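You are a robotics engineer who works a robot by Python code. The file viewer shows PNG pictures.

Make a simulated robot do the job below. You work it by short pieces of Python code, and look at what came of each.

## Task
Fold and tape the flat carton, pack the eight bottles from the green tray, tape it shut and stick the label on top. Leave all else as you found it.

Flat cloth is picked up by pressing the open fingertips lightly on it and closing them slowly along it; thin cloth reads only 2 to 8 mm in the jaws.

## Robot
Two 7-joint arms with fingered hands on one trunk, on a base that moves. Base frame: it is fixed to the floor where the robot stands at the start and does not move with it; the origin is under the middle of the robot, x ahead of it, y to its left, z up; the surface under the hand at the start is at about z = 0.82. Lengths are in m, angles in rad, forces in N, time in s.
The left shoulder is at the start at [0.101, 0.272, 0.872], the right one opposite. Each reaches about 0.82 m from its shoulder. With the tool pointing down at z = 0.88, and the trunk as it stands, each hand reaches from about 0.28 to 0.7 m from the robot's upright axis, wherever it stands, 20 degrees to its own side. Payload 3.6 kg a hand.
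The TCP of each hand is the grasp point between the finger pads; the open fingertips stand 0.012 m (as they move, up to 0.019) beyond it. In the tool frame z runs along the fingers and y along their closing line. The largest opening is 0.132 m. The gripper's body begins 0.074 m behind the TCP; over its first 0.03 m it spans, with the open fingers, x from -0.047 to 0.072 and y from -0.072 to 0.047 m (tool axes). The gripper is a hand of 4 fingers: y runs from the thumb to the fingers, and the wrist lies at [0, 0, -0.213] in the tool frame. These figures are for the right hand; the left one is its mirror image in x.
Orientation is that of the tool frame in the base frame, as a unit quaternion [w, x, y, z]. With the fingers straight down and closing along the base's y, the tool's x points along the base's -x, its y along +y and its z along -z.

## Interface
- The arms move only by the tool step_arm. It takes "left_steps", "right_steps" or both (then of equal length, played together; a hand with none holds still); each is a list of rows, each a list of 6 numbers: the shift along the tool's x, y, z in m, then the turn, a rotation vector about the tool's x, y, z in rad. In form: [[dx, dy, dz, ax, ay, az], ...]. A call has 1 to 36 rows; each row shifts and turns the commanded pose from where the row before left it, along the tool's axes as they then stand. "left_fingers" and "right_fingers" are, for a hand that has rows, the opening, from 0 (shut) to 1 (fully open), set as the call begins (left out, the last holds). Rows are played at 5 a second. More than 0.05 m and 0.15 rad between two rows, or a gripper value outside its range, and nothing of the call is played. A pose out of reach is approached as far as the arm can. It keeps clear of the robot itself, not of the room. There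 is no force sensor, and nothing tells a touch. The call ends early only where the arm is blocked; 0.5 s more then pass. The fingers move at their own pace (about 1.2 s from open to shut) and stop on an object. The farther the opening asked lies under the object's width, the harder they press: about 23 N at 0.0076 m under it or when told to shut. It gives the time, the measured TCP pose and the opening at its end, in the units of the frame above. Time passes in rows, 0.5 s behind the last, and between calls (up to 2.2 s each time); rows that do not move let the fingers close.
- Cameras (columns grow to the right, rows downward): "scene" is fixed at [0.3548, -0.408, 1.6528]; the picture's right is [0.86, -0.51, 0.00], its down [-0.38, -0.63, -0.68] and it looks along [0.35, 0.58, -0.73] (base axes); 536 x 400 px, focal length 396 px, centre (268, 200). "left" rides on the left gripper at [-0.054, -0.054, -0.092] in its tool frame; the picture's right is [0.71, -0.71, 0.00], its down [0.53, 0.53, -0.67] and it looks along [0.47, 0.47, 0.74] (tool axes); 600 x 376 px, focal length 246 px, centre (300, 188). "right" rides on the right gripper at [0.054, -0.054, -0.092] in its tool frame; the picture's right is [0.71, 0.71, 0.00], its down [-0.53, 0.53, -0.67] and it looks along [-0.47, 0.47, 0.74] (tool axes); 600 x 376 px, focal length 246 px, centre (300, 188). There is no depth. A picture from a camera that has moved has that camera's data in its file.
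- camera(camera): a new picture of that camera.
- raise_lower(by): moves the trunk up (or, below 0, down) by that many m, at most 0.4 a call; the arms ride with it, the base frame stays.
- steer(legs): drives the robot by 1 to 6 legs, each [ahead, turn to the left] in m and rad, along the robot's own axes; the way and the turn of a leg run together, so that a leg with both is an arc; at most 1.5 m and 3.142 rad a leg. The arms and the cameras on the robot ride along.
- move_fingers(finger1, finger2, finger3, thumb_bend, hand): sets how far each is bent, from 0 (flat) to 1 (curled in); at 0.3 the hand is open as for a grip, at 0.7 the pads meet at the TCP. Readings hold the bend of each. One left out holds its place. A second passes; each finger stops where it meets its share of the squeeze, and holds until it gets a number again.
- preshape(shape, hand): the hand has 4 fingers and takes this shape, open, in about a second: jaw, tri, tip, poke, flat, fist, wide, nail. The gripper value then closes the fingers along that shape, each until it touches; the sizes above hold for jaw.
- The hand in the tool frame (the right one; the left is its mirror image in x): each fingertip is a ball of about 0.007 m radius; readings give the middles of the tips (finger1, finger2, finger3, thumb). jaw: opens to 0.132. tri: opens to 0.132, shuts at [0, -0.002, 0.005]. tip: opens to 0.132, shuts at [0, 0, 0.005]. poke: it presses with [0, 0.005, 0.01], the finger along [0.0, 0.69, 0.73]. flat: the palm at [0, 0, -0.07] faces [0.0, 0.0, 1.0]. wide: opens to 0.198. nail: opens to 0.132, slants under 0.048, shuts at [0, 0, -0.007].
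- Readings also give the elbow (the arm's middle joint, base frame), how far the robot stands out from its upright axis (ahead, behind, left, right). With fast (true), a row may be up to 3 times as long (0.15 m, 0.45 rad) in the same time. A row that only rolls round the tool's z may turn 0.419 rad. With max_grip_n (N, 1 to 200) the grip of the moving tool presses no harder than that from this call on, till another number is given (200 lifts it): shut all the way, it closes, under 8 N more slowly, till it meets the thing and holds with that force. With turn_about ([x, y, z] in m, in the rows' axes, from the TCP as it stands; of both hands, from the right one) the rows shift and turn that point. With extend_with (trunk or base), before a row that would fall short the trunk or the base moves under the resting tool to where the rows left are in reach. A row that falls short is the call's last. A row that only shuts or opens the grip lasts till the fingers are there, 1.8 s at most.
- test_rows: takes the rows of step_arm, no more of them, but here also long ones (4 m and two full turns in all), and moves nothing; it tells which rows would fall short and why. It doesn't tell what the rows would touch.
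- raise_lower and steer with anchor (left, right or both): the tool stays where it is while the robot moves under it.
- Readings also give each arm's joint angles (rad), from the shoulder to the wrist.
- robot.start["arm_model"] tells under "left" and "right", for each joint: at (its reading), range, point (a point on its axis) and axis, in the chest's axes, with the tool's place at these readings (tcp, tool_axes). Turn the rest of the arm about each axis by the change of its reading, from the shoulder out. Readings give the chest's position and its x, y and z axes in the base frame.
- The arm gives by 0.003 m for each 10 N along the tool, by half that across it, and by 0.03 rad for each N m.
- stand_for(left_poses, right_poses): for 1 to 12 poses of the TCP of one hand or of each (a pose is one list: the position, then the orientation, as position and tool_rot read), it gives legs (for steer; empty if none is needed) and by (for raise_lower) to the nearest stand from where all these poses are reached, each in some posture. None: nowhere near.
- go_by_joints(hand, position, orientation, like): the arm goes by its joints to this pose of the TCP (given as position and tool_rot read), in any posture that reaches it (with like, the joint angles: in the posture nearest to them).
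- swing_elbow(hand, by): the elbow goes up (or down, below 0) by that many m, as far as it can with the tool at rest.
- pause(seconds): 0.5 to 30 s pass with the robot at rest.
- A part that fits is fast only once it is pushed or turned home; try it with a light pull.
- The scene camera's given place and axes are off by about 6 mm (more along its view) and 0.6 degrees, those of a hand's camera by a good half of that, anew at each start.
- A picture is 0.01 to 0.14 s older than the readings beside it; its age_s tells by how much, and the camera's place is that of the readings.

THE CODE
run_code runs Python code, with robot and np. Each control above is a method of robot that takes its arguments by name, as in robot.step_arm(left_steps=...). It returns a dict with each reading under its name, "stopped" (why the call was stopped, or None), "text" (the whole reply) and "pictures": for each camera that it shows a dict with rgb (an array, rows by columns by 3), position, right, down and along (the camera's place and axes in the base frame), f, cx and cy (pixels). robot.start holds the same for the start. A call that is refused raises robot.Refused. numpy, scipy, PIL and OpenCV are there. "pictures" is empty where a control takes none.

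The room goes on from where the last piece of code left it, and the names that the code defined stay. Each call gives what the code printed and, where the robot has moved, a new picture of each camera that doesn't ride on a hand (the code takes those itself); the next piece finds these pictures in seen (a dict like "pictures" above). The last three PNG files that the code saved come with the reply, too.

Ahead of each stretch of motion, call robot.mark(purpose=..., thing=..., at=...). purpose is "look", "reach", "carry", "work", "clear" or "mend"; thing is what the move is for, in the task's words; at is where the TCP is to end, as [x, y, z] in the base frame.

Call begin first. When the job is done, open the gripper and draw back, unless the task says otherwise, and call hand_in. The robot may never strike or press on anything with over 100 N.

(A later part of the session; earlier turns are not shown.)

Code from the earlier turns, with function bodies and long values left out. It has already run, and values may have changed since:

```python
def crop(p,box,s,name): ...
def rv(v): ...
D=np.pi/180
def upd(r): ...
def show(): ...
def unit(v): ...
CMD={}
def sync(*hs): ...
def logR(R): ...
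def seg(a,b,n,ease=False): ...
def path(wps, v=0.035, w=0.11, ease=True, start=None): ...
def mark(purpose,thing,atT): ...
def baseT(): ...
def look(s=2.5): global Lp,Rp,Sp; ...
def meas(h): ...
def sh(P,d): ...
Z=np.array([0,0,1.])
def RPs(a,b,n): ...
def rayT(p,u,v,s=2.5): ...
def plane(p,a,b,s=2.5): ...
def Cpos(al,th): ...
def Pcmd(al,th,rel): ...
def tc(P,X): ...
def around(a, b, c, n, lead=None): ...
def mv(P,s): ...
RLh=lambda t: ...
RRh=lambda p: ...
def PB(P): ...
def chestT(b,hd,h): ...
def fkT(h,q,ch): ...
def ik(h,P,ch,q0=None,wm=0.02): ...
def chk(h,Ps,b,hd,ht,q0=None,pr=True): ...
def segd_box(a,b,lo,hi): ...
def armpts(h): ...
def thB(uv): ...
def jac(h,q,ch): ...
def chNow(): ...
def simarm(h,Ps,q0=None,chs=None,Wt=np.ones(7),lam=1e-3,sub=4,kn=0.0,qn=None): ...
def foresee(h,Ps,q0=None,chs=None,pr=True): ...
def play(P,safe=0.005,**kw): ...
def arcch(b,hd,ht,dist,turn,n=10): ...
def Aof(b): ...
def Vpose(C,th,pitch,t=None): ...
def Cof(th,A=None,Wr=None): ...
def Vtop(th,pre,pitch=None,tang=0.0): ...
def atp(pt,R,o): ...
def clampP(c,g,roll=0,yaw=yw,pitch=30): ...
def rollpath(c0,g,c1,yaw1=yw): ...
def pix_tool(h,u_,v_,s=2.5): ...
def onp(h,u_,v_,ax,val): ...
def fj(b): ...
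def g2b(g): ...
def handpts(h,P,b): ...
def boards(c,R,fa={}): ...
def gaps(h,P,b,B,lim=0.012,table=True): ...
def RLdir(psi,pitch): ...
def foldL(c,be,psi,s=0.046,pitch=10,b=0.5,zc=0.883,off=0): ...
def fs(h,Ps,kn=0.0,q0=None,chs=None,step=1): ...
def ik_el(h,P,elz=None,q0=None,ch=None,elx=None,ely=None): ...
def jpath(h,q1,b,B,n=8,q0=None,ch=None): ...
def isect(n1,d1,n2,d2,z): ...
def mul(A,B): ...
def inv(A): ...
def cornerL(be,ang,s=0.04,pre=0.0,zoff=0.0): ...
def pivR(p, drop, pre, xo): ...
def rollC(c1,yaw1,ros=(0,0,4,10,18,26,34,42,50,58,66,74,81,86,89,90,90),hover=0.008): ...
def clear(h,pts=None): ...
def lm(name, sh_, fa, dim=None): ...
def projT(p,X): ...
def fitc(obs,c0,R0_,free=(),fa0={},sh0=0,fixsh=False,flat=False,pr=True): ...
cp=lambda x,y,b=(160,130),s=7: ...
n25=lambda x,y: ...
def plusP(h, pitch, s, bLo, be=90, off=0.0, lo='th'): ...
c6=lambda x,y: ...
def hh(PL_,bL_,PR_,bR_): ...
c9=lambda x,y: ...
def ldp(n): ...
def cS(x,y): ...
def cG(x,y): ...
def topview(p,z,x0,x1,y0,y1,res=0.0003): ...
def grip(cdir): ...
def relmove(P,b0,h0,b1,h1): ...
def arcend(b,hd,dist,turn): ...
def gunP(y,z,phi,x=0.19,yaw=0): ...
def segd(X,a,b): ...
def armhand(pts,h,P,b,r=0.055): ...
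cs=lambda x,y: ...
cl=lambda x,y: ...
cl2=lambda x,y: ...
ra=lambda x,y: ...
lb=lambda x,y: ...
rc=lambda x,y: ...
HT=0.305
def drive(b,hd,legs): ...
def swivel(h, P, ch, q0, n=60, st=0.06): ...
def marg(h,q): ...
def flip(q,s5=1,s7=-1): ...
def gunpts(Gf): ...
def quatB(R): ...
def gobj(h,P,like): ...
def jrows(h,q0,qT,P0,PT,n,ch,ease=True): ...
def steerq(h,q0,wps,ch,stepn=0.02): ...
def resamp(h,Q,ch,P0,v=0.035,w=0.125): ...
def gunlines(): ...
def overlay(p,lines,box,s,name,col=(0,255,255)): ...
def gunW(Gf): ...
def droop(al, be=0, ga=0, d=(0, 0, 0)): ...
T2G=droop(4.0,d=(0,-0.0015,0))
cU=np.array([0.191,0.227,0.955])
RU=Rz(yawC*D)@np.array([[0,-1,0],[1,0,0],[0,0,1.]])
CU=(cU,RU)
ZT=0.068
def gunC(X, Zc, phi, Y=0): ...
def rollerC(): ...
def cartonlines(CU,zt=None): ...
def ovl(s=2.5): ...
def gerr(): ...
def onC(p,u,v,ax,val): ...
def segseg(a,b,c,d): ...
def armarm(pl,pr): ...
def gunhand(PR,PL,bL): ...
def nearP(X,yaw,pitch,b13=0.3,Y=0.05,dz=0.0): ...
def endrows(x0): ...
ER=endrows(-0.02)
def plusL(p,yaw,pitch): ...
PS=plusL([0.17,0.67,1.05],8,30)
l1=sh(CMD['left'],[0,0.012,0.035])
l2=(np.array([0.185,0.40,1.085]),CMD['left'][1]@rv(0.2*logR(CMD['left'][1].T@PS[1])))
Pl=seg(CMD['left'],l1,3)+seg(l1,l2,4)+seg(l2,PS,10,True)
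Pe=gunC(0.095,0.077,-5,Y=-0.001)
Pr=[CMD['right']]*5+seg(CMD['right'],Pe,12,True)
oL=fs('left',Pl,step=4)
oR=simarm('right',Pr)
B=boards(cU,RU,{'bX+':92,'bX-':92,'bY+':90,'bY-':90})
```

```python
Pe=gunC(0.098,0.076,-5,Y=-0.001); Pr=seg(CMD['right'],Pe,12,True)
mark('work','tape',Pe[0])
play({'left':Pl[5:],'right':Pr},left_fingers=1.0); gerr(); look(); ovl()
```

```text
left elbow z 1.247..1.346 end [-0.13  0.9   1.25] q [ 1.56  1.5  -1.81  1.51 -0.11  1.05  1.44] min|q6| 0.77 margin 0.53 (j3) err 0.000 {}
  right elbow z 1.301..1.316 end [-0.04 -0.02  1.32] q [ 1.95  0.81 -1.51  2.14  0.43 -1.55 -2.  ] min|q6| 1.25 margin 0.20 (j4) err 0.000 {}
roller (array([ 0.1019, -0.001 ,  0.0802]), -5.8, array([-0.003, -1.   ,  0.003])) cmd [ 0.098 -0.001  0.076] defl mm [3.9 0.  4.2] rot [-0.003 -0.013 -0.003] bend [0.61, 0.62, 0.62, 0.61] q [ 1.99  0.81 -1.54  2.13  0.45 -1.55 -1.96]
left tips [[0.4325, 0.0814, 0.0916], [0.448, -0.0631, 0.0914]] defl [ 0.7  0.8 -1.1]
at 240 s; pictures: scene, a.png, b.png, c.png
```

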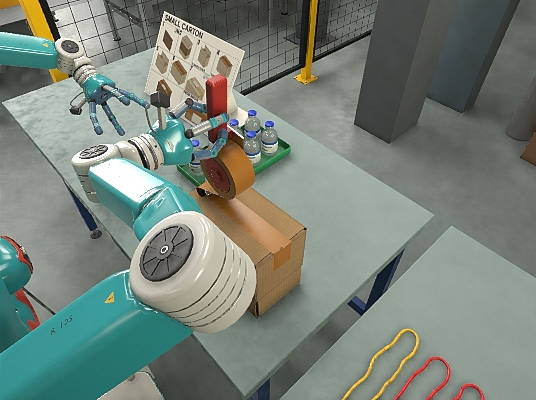

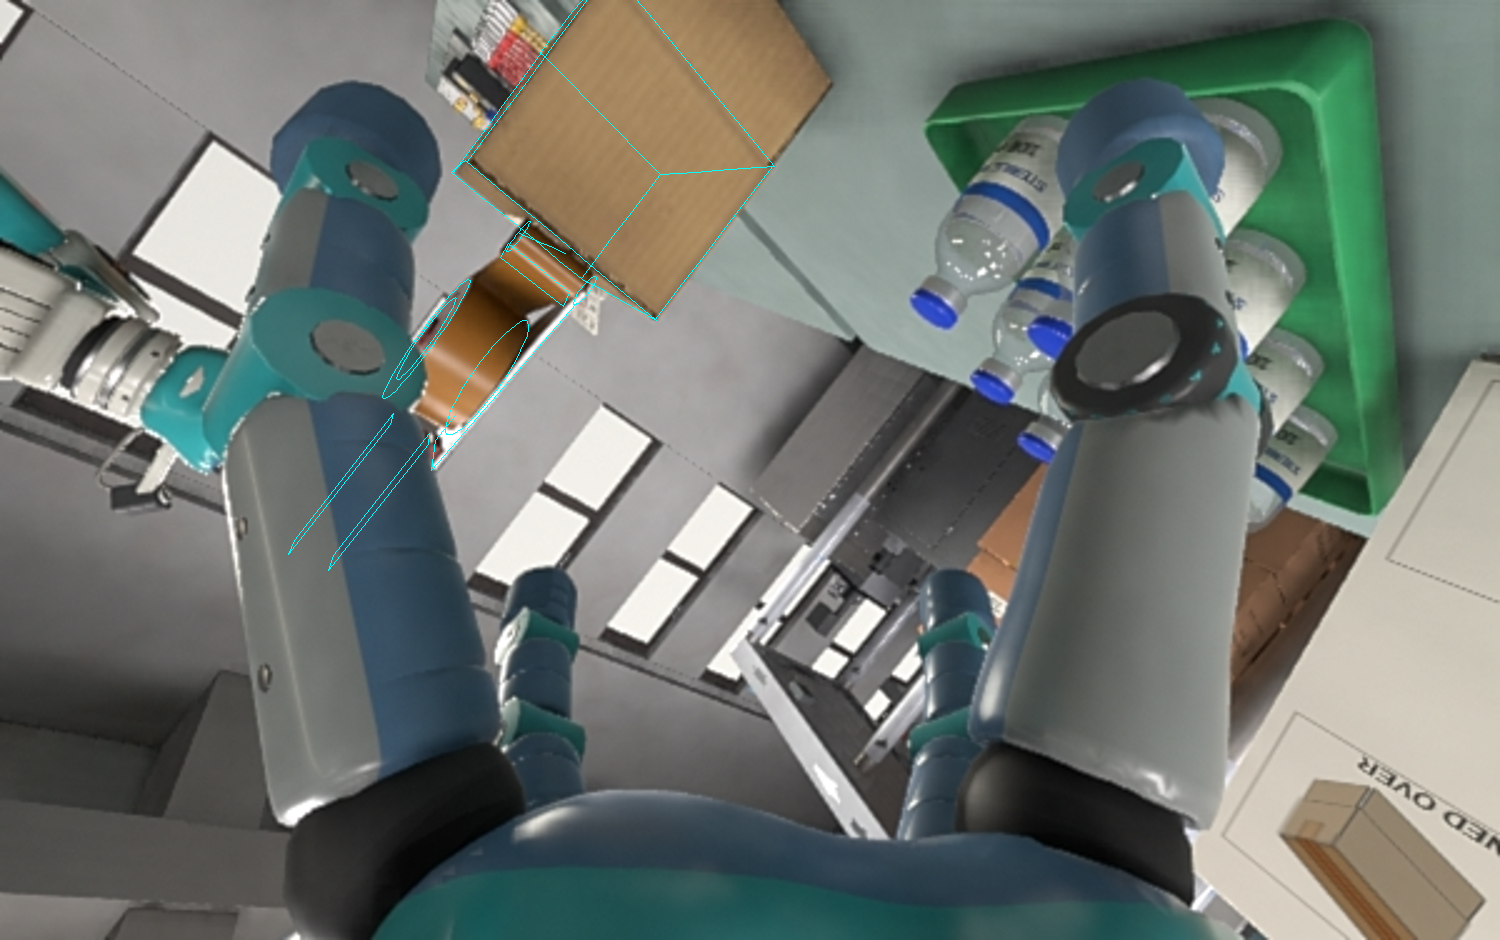

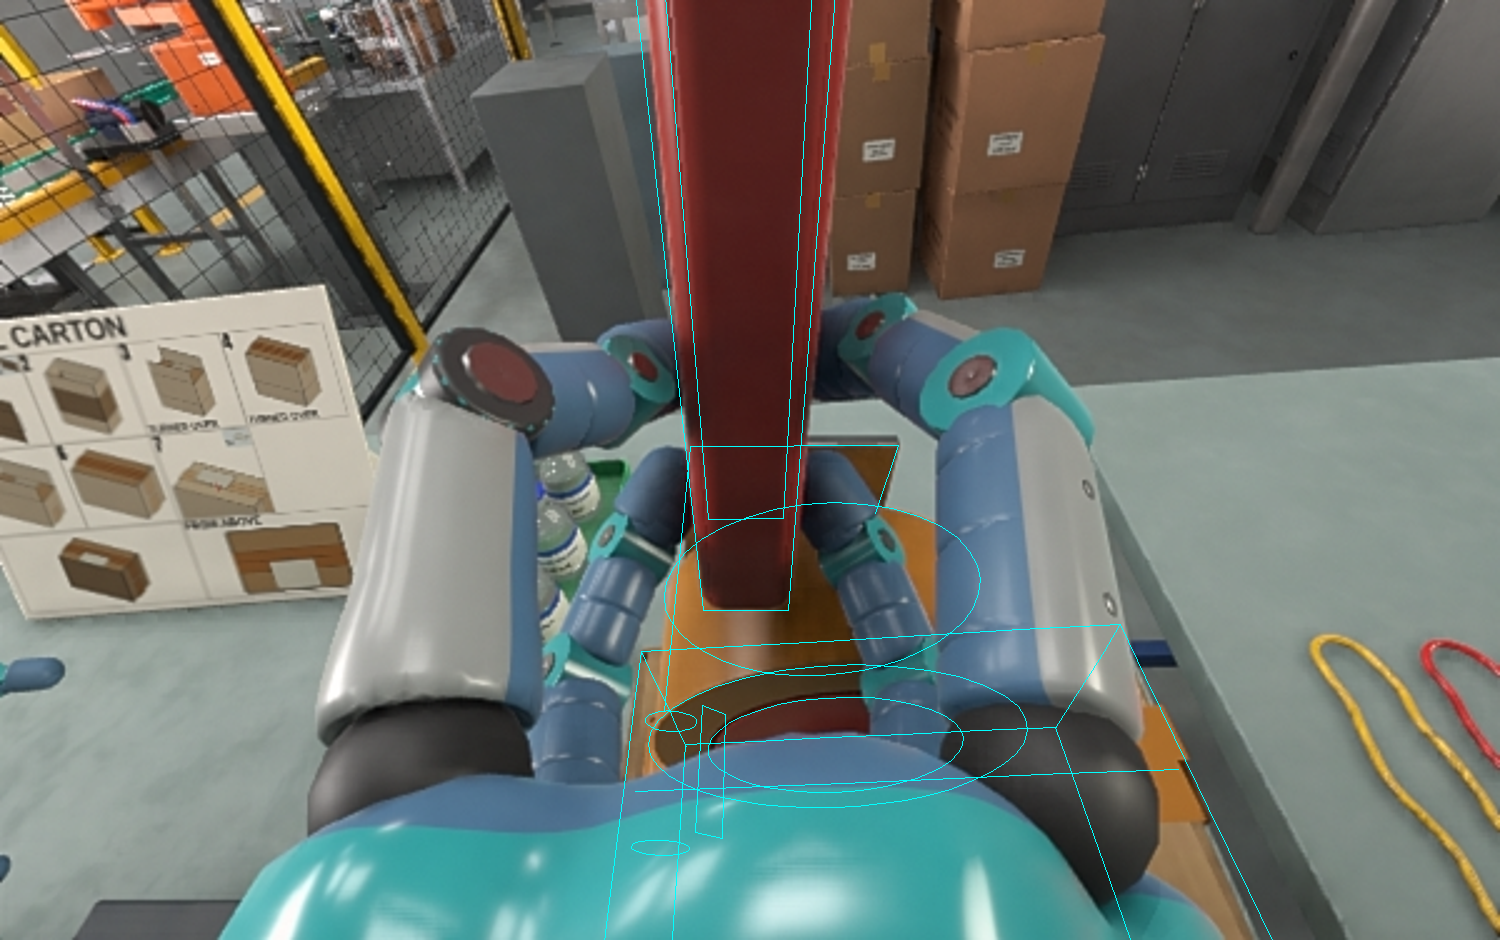

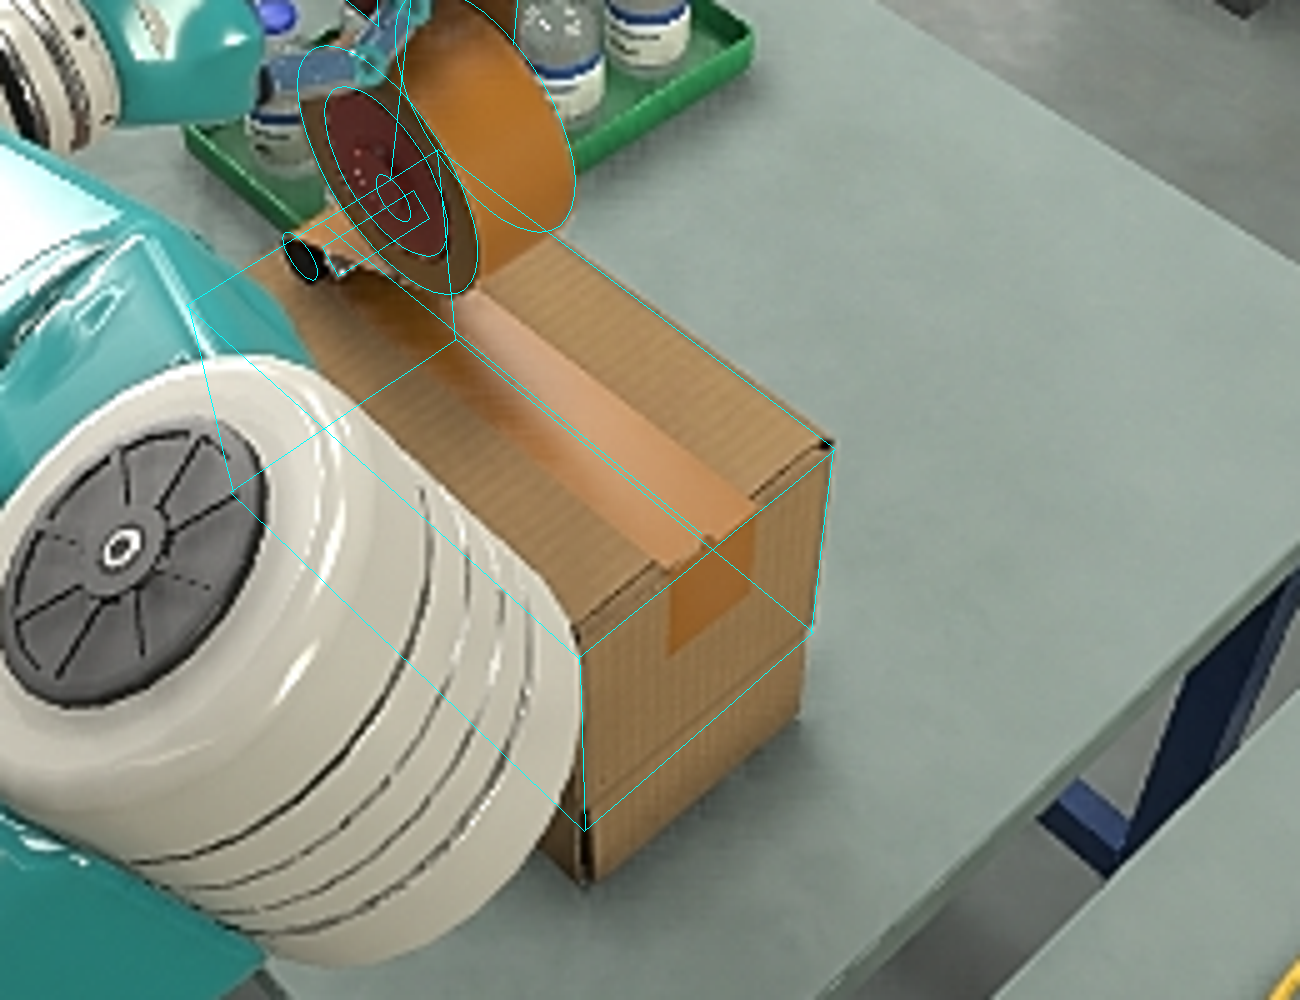

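```python
XW=0.1265
def interpK(K,v=0.012,w=0.11):
    o=[]; K=np.array(K,float)
    s=np.concatenate([[0],np.cumsum([max(np.hypot(*(b-a)[:2])/v,abs(b[2]-a[2])*D/w) for a,b in zip(K,K[1:])])]); n=int(np.ceil(s[-1]))
    return [[np.interp(t,s,K[:,j]) for j in range(3)] for t in np.linspace(0,s[-1],n+1)[1:]]
K=interpK([(0.098,0.076,-5),(0.112,0.077,12),(0.123,0.0765,28),(0.131,0.073,42),(XW+0.009,0.064,52),(XW+0.009,0.05,57),(XW+0.009,0.018,57)])
Pr=[gunC(*k,Y=-0.0005) for k in K]; print(len(Pr))
mark('work','tape',Pr[-1][0])
play({'right':Pr}); gerr(); look(); crop(Lp,(160,0,360,180),6,'a.png'); crop(Sp,(140,100,340,330),5,'c.png')
```

```text
13
  right elbow z 1.264..1.349 end [-0.07  0.27  1.26] q [ 2.15 -0.16 -1.82  1.24  0.67 -1.53 -2.78] min|q6| 1.52 margin 0.19 (j7) err 0.000 {}
13 rows; right hand would fall short: row 8, 9, 10, 11, 12, 13 (row 8: the arm would meet the robot's body; short by 0.016 m and 0.07 rad; no clear posture reaches the last pose from here; it does with the base 0.1 m ahead and 0.0 to the left and the trunk moved by -0.3; it does with the tool turned by [0.0, 0.105, 0.506] rad about the base axes; with extend_with the robot looks for a place from which the rows are in reach)
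right fingertips at the last pose, as now bent (base frame): [[0.53, 0.376, 1.137], [0.532, 0.351, 1.121], [0.53, 0.367, 1.097], [0.526, 0.39, 1.113]]
Traceback (most recent call last):
  File "code201", line 9, in <module>
    play({'right':Pr}); gerr(); look(); crop(Lp,(160,0,360,180),6,'a.png'); crop(Sp,(140,100,340,330),5,'c.png')
    ~~~~^^^^^^^^^^^^^^
  File "code91", line 13, in play
    try: return _play(P,**kw)
                ~~~~~^^^^^^^^
  File "code12", line 48, in play
    if chk and not test(P,True): raise RuntimeError('test failed')
                                 ^^^^^^^^^^^^^^^^^^^^^^^^^^^^^^^^^
RuntimeError: test failed
at 240 s; pictures: scene
```

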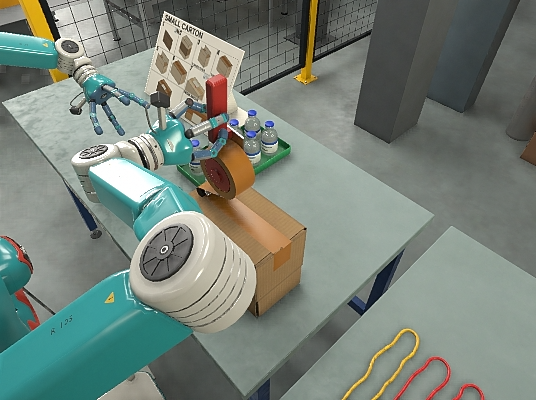

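```python
def base_end(b,hd,d,t):
    b1,h1=arcend(b,hd,d,t); e=lambda a:np.array([np.cos(a*D),np.sin(a*D)]); return b1+0.04*(e(hd)-e(h1)),h1
def chs_of(b,hd,d,t,ht,n=8): return [chestT(*base_end(b,hd,d*(i+1)/n,t*(i+1)/n),ht) for i in range(n)]
bN,hN=baseT(); hN=np.degrees(hN)
o=simarm('right',Pr); print([np.round(x[0][:2],2).tolist() for x in o])
K2=K+interpK([K[-1],(XW+0.016,-0.011,38)]); Pr2=[gunC(*k) for k in K2]
for d_,t_ in [(0,20),(0,27),(-0.04,27),(0.03,22)]:
    chs=chs_of(bN,hN,d_,t_,HT); o=simarm('right',[CMD['right']]*8,None,chs); o2=simarm('right',Pr2,o[-1][0],[chs[-1]])
    bE,hE=base_end(bN,hN,d_,t_)
    print(d_,t_,bE,'after turn',np.round(o[-1][0],2),'end',np.round(o2[12][0],2),'min q2 %.2f'%min(x[0][1] for x in o2),'marg %.2f'%min(marg('right',x[0]).min() for x in o2),'left',relmove(CMD['left'],bN,hN,bE,hE)[0])
```

```text
[[2.04, 0.72], [2.08, 0.63], [2.12, 0.54], [2.16, 0.45], [2.19, 0.35], [2.21, 0.26], [2.23, 0.17], [2.23, 0.07], [2.23, -0.02], [2.21, -0.1], [2.19, -0.13], [2.17, -0.15], [2.16, -0.17]]
0 20 [-0.3361  0.3481] after turn [ 2.01  1.15 -1.57  2.46  0.56 -1.85 -1.92] end [ 2.08  0.15 -1.87  1.58  0.73 -1.83 -2.68] min q2 0.15 marg 0.10 left [0.0358 0.8113 1.05  ]
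0 27 [-0.3344  0.3436] after turn [ 2.02  1.27 -1.57  2.51  0.61 -1.96 -1.9 ] end [ 2.06  0.26 -1.88  1.7   0.76 -1.93 -2.63] min q2 0.26 marg 0.00 left [-0.0217  0.8486  1.05  ]
-0.04 27 [-0.3733  0.3362] after turn [ 1.99  1.28 -1.61  2.45  0.53 -1.83 -1.95] end [ 2.01  0.29 -1.9   1.59  0.69 -1.84 -2.7 ] min q2 0.29 marg 0.10 left [-0.0607  0.8412  1.05  ]
0.03 22 [-0.3061  0.3511] after turn [ 2.03  1.16 -1.53  2.51  0.64 -1.98 -1.86] end [ 2.12  0.16 -1.86  1.69  0.8  -1.92 -2.6 ] min q2 0.16 marg 0.00 left [0.0493 0.827  1.05  ]
at 240 s; pictures: none, as the robot has not moved
```

```python
Ka=interpK([(0.098,0.076,-5),(0.108,0.077,22)]); Pa=[gunC(*k,Y=-0.0005) for k in Ka]
mark('work','tape',Pa[-1][0])
play({'right':Pa}); gerr(); m0=meas('right')
r=upd(robot.steer(legs=[[-0.03,24*D]],anchor='right')); print(r['stopped'], r['text'][-60:])
sync('left'); show(); gerr(); print(np.round((meas('right')[0]-m0[0])*1000,1)); look(); ovl()
```

```text
right elbow z 1.333..1.350 end [-0.04  0.11  1.35] q [ 2.16  0.45 -1.62  1.83  0.6  -1.58 -2.34] min|q6| 1.56 margin 0.43 (j6) err 0.000 {}
roller (array([ 0.1086, -0.0008,  0.0784]), 21.9, array([-0.002, -1.   ,  0.002])) cmd [ 0.108  -0.0005  0.077 ] defl mm [ 0.6 -0.3  1.4] rot [-0.002 -0.001 -0.002] bend [0.62, 0.62, 0.62, 0.61] q [ 2.17  0.45 -1.62  1.84  0.61 -1.58 -2.34]
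left tips [[0.4321, 0.0813, 0.0917], [0.4477, -0.0632, 0.0915]] defl [ 0.4  0.7 -1. ]
None 0275], [-0.5362, 0.8441, -0.0001], [0.0232, 0.0148, 0.9996]]
left T [-0.0297  0.8417  1.049 ] z [ 0.4541 -0.7387 -0.4981] x [ 0.8517  0.5241 -0.0008] q [ 1.56  1.52 -1.82  1.46 -0.1   1.12  1.42] w 0.1318 elbow [-0.3894  0.9134  1.2452]
right T [0.1805 0.3746 1.2408] z [ 0.998  -0.0117 -0.0629] x [ 0.0532 -0.3937  0.9177] q [ 2.16  0.8  -1.73  2.1   0.71 -1.84 -2.26] w 0.0295 elbow [0.0253 0.1152 1.3664]
stopped None t 245.8 base [-0.361   0.3324  0.    ] 20.82941120440459 chest [-0.3584  0.3373  1.1535] [ 0.844  0.536 -0.028] [0.575, 0.256, 0.619, 0.412] [-0.431, 0.245]
roller (array([0.1045, 0.0029, 0.0795]), 21.9, array([-0.009, -1.   , -0.   ])) cmd [ 0.108  -0.0005  0.077 ] defl mm [-3.5  3.4  2.5] rot [ 0.    -0.002 -0.009] bend [0.62, 0.62, 0.62, 0.61] q [ 2.16  0.8  -1.73  2.1   0.71 -1.84 -2.26]
left tips [[0.5809, 0.265, 0.0917], [0.6534, 0.1391, 0.0915]] defl [0. 0. 0.]
[-2.9 -4.3  1.2]
at 246 s; pictures: scene, a.png, b.png, c.png
```

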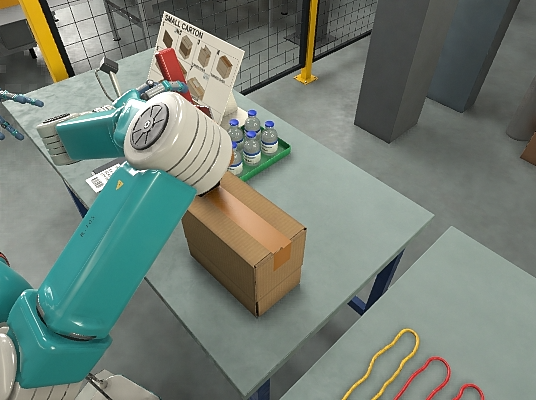

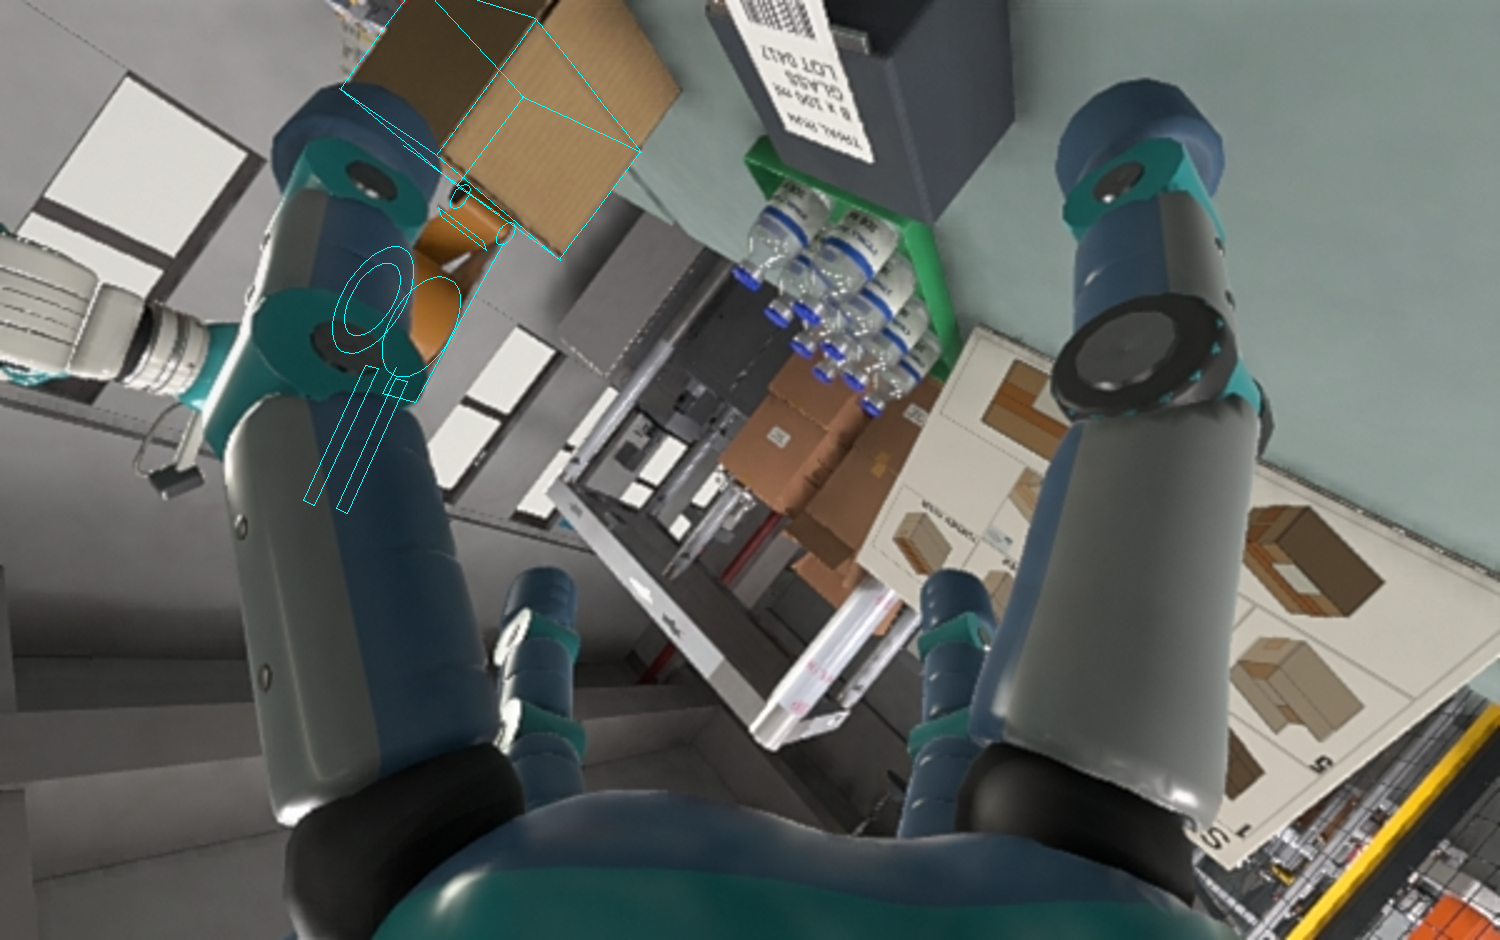

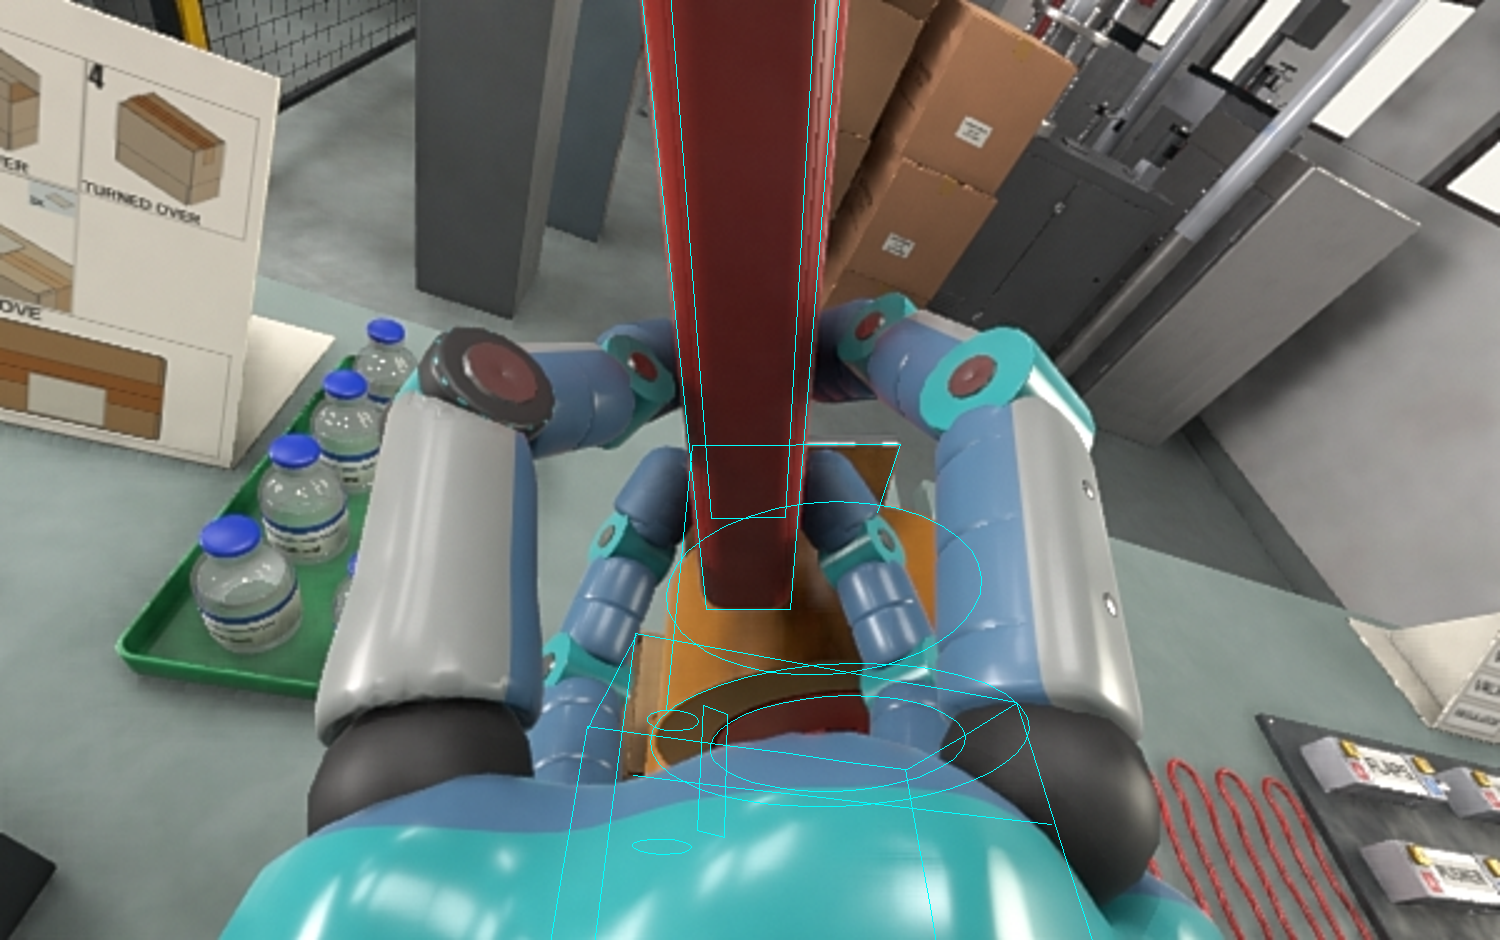

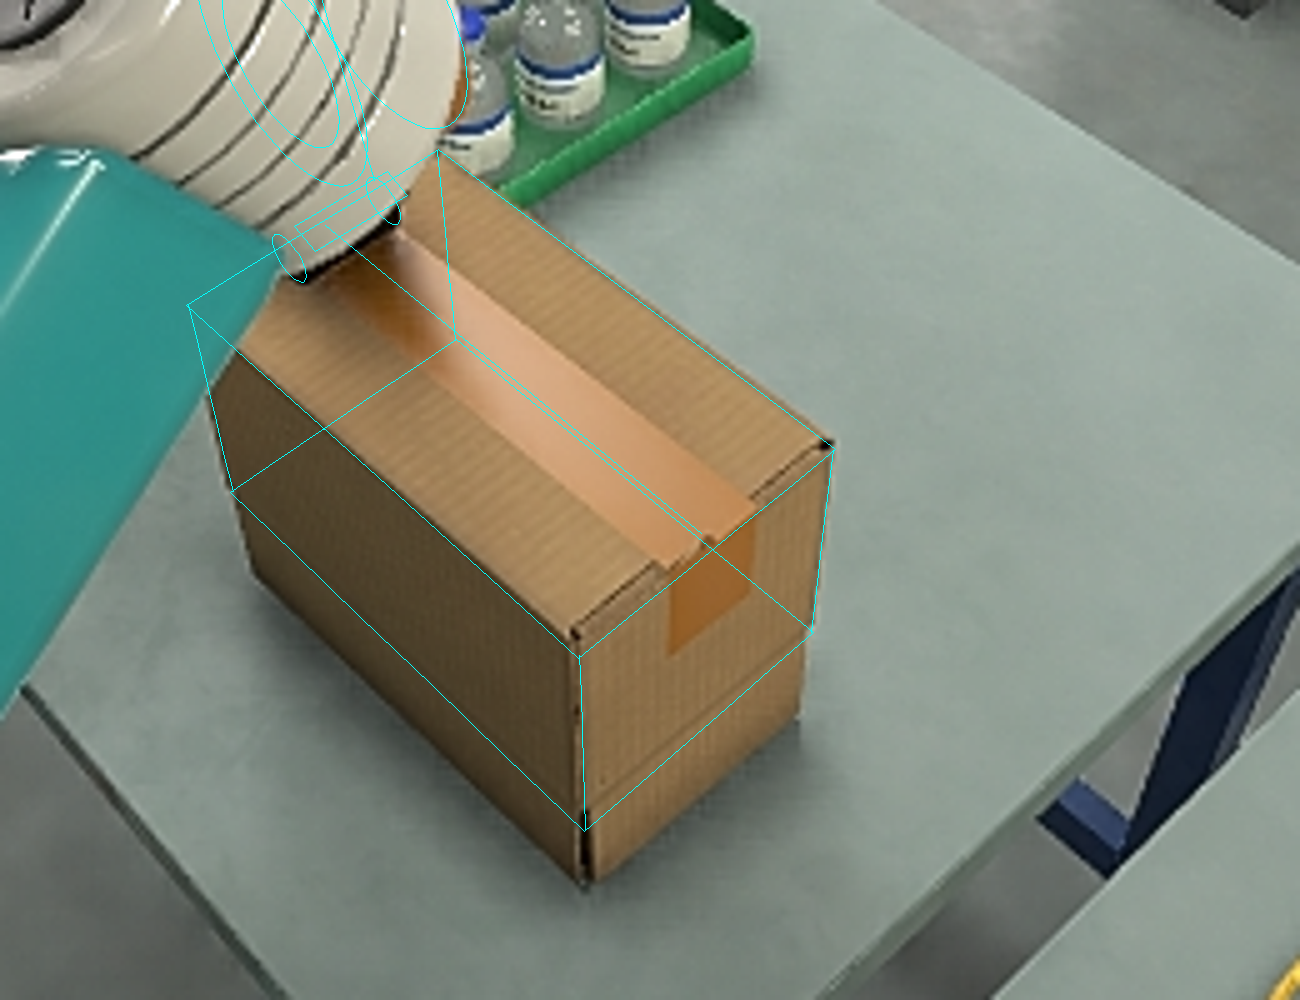

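```python
CMD['right']=sh(meas('right'),[0,0,-0.002])
K=interpK([(0.1045,0.0775,22),(0.115,0.0765,27),(0.124,0.0755,34),(0.131,0.072,44),(XW+0.009,0.064,52),(XW+0.0085,0.05,56),(XW+0.008,0.018,56)],v=0.009)
Pr=[gunC(*k,Y=y) for k,y in zip(K,np.interp(range(len(K)),[0,3],[0.002,0]))]; print(len(Pr))
mark('work','tape',Pr[-1][0])
play({'right':Pr}); gerr(); look(); crop(Lp,(150,0,300,150),8,'a.png'); crop(Sp,(140,100,340,330),5,'c.png')
```

```text
11
  right elbow z 1.286..1.361 end [0.   0.28 1.29] q [ 2.05  0.21 -1.91  1.55  0.73 -1.78 -2.67] min|q6| 1.77 margin 0.17 (j6) err 0.000 {}
roller (array([ 0.1194, -0.0006,  0.047 ]), 62.7, array([-0.001, -1.   ,  0.021])) cmd [0.1345 0.     0.018 ] defl mm [-15.1  -0.6  29. ] rot [-0.021  0.117 -0.002] bend [0.64, 0.59, 0.64, 0.6] q [ 2.15  0.17 -2.02  1.54  0.84 -1.72 -2.71]
left tips [[0.5814, 0.2665, 0.0916], [0.6541, 0.1407, 0.0916]] defl [ 0.6  1.6 -0. ]
at 249 s; pictures: scene, b.png, a.png, c.png
```

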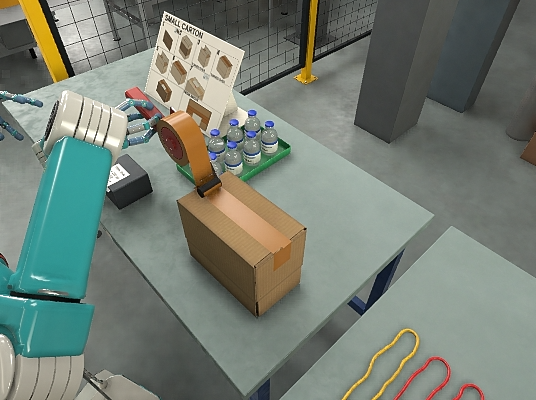

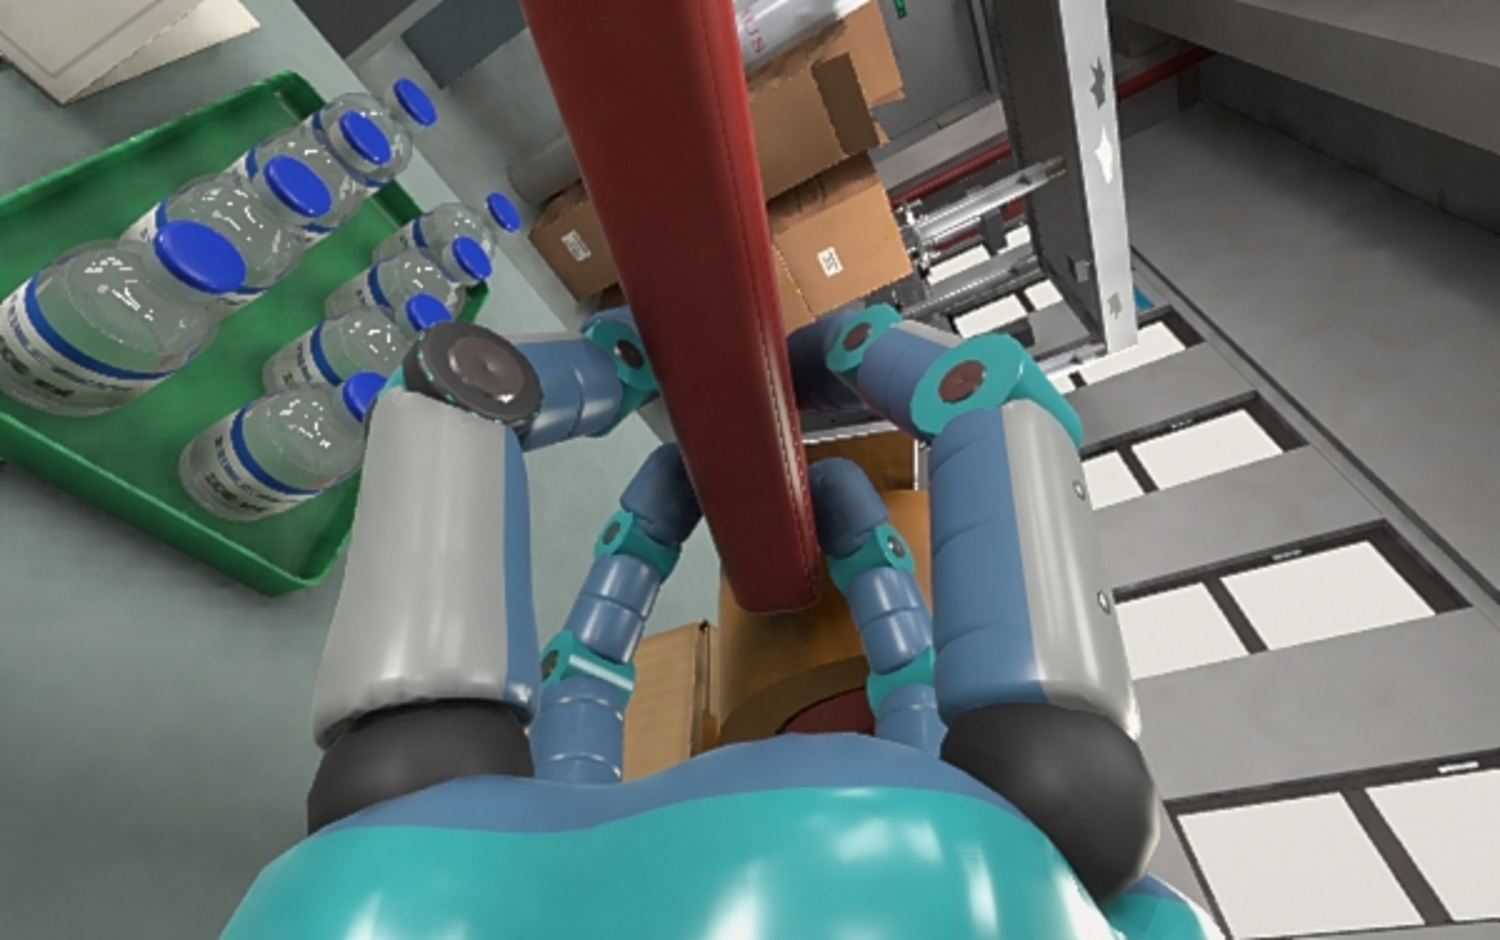

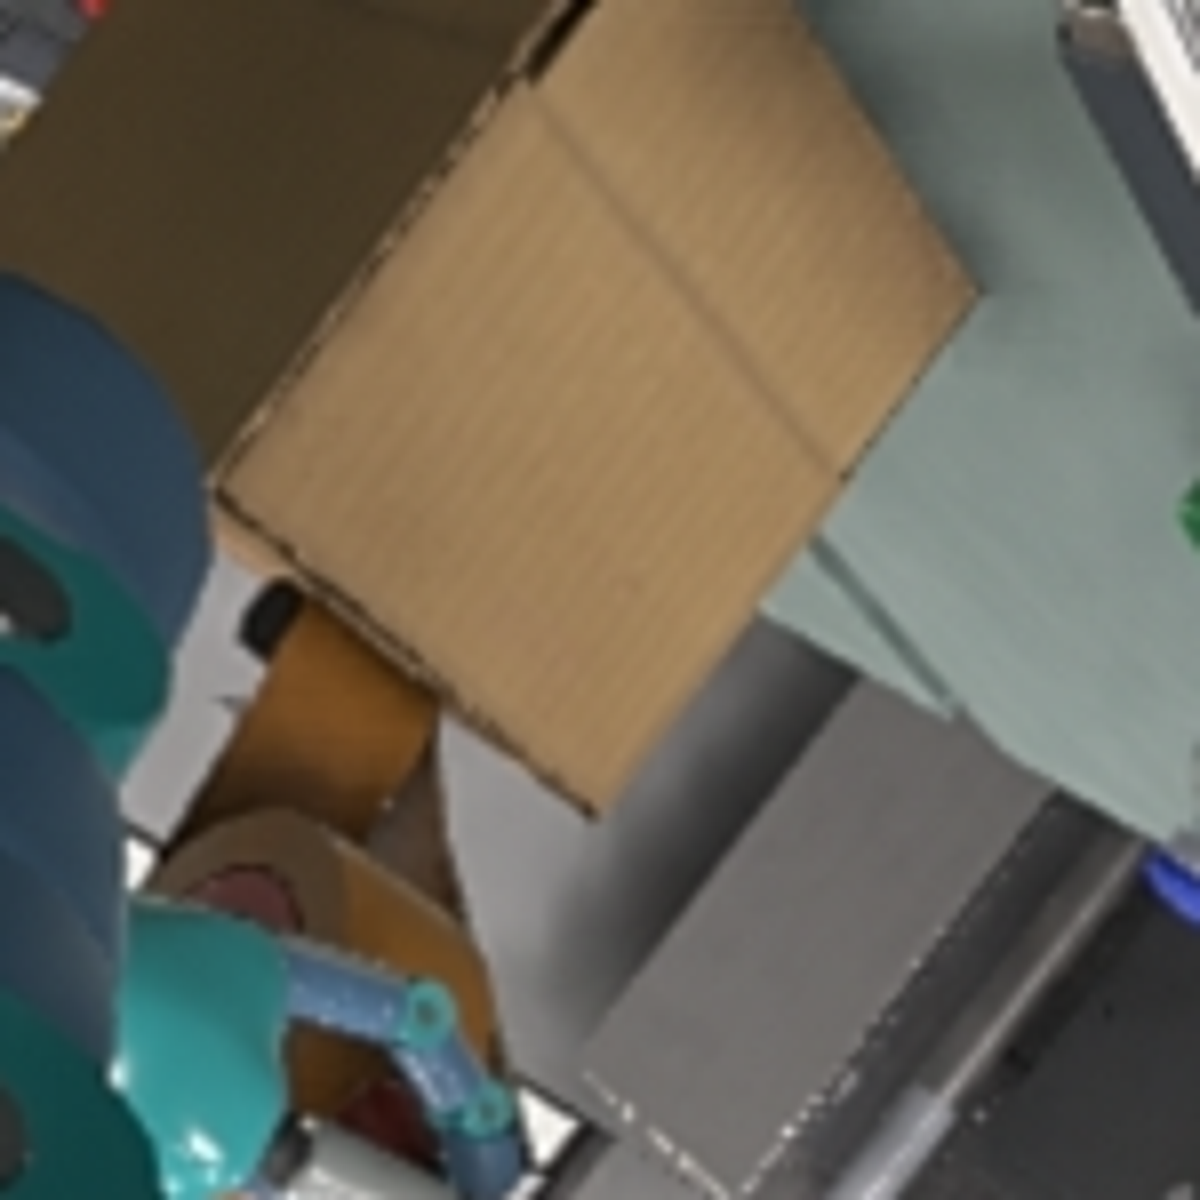

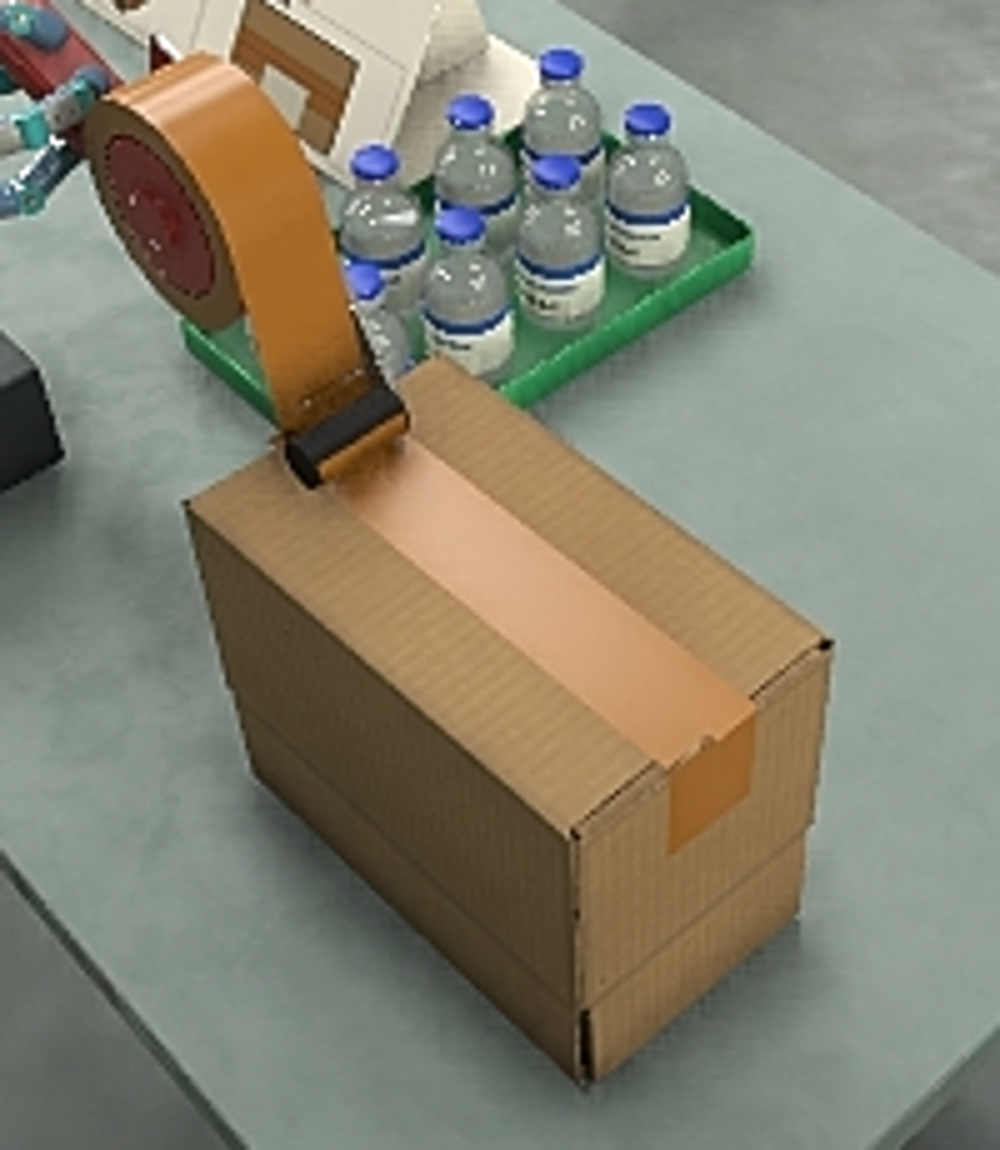

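```python
K=interpK([(XW+0.008,0.018,56),(0.122,0.05,55),(0.106,0.078,48)],v=0.012)
Pr=[gunC(*k) for k in K]
mark('mend','tape',Pr[-1][0])
play({'right':Pr}); gerr(); look(); ovl()
```

```text
right elbow z 1.310..1.361 end [-0.01  0.22  1.36] q [ 2.23  0.43 -1.92  1.78  0.82 -1.73 -2.56] min|q6| 1.72 margin 0.28 (j6) err 0.000 {}
roller (array([ 0.106, -0.   ,  0.078]), 47.8, array([ 0.002, -1.   , -0.001])) cmd [ 0.106 -0.     0.078] defl mm [ 0. -0. -0.] rot [ 0.001 -0.003  0.002] bend [0.63, 0.6, 0.64, 0.6] q [ 2.29  0.42 -1.96  1.79  0.87 -1.7  -2.52]
left tips [[0.5803, 0.2652, 0.0913], [0.6528, 0.1393, 0.0911]] defl [-0.6  0.2 -0.4]
at 251 s; pictures: scene, a.png, b.png, c.png
```

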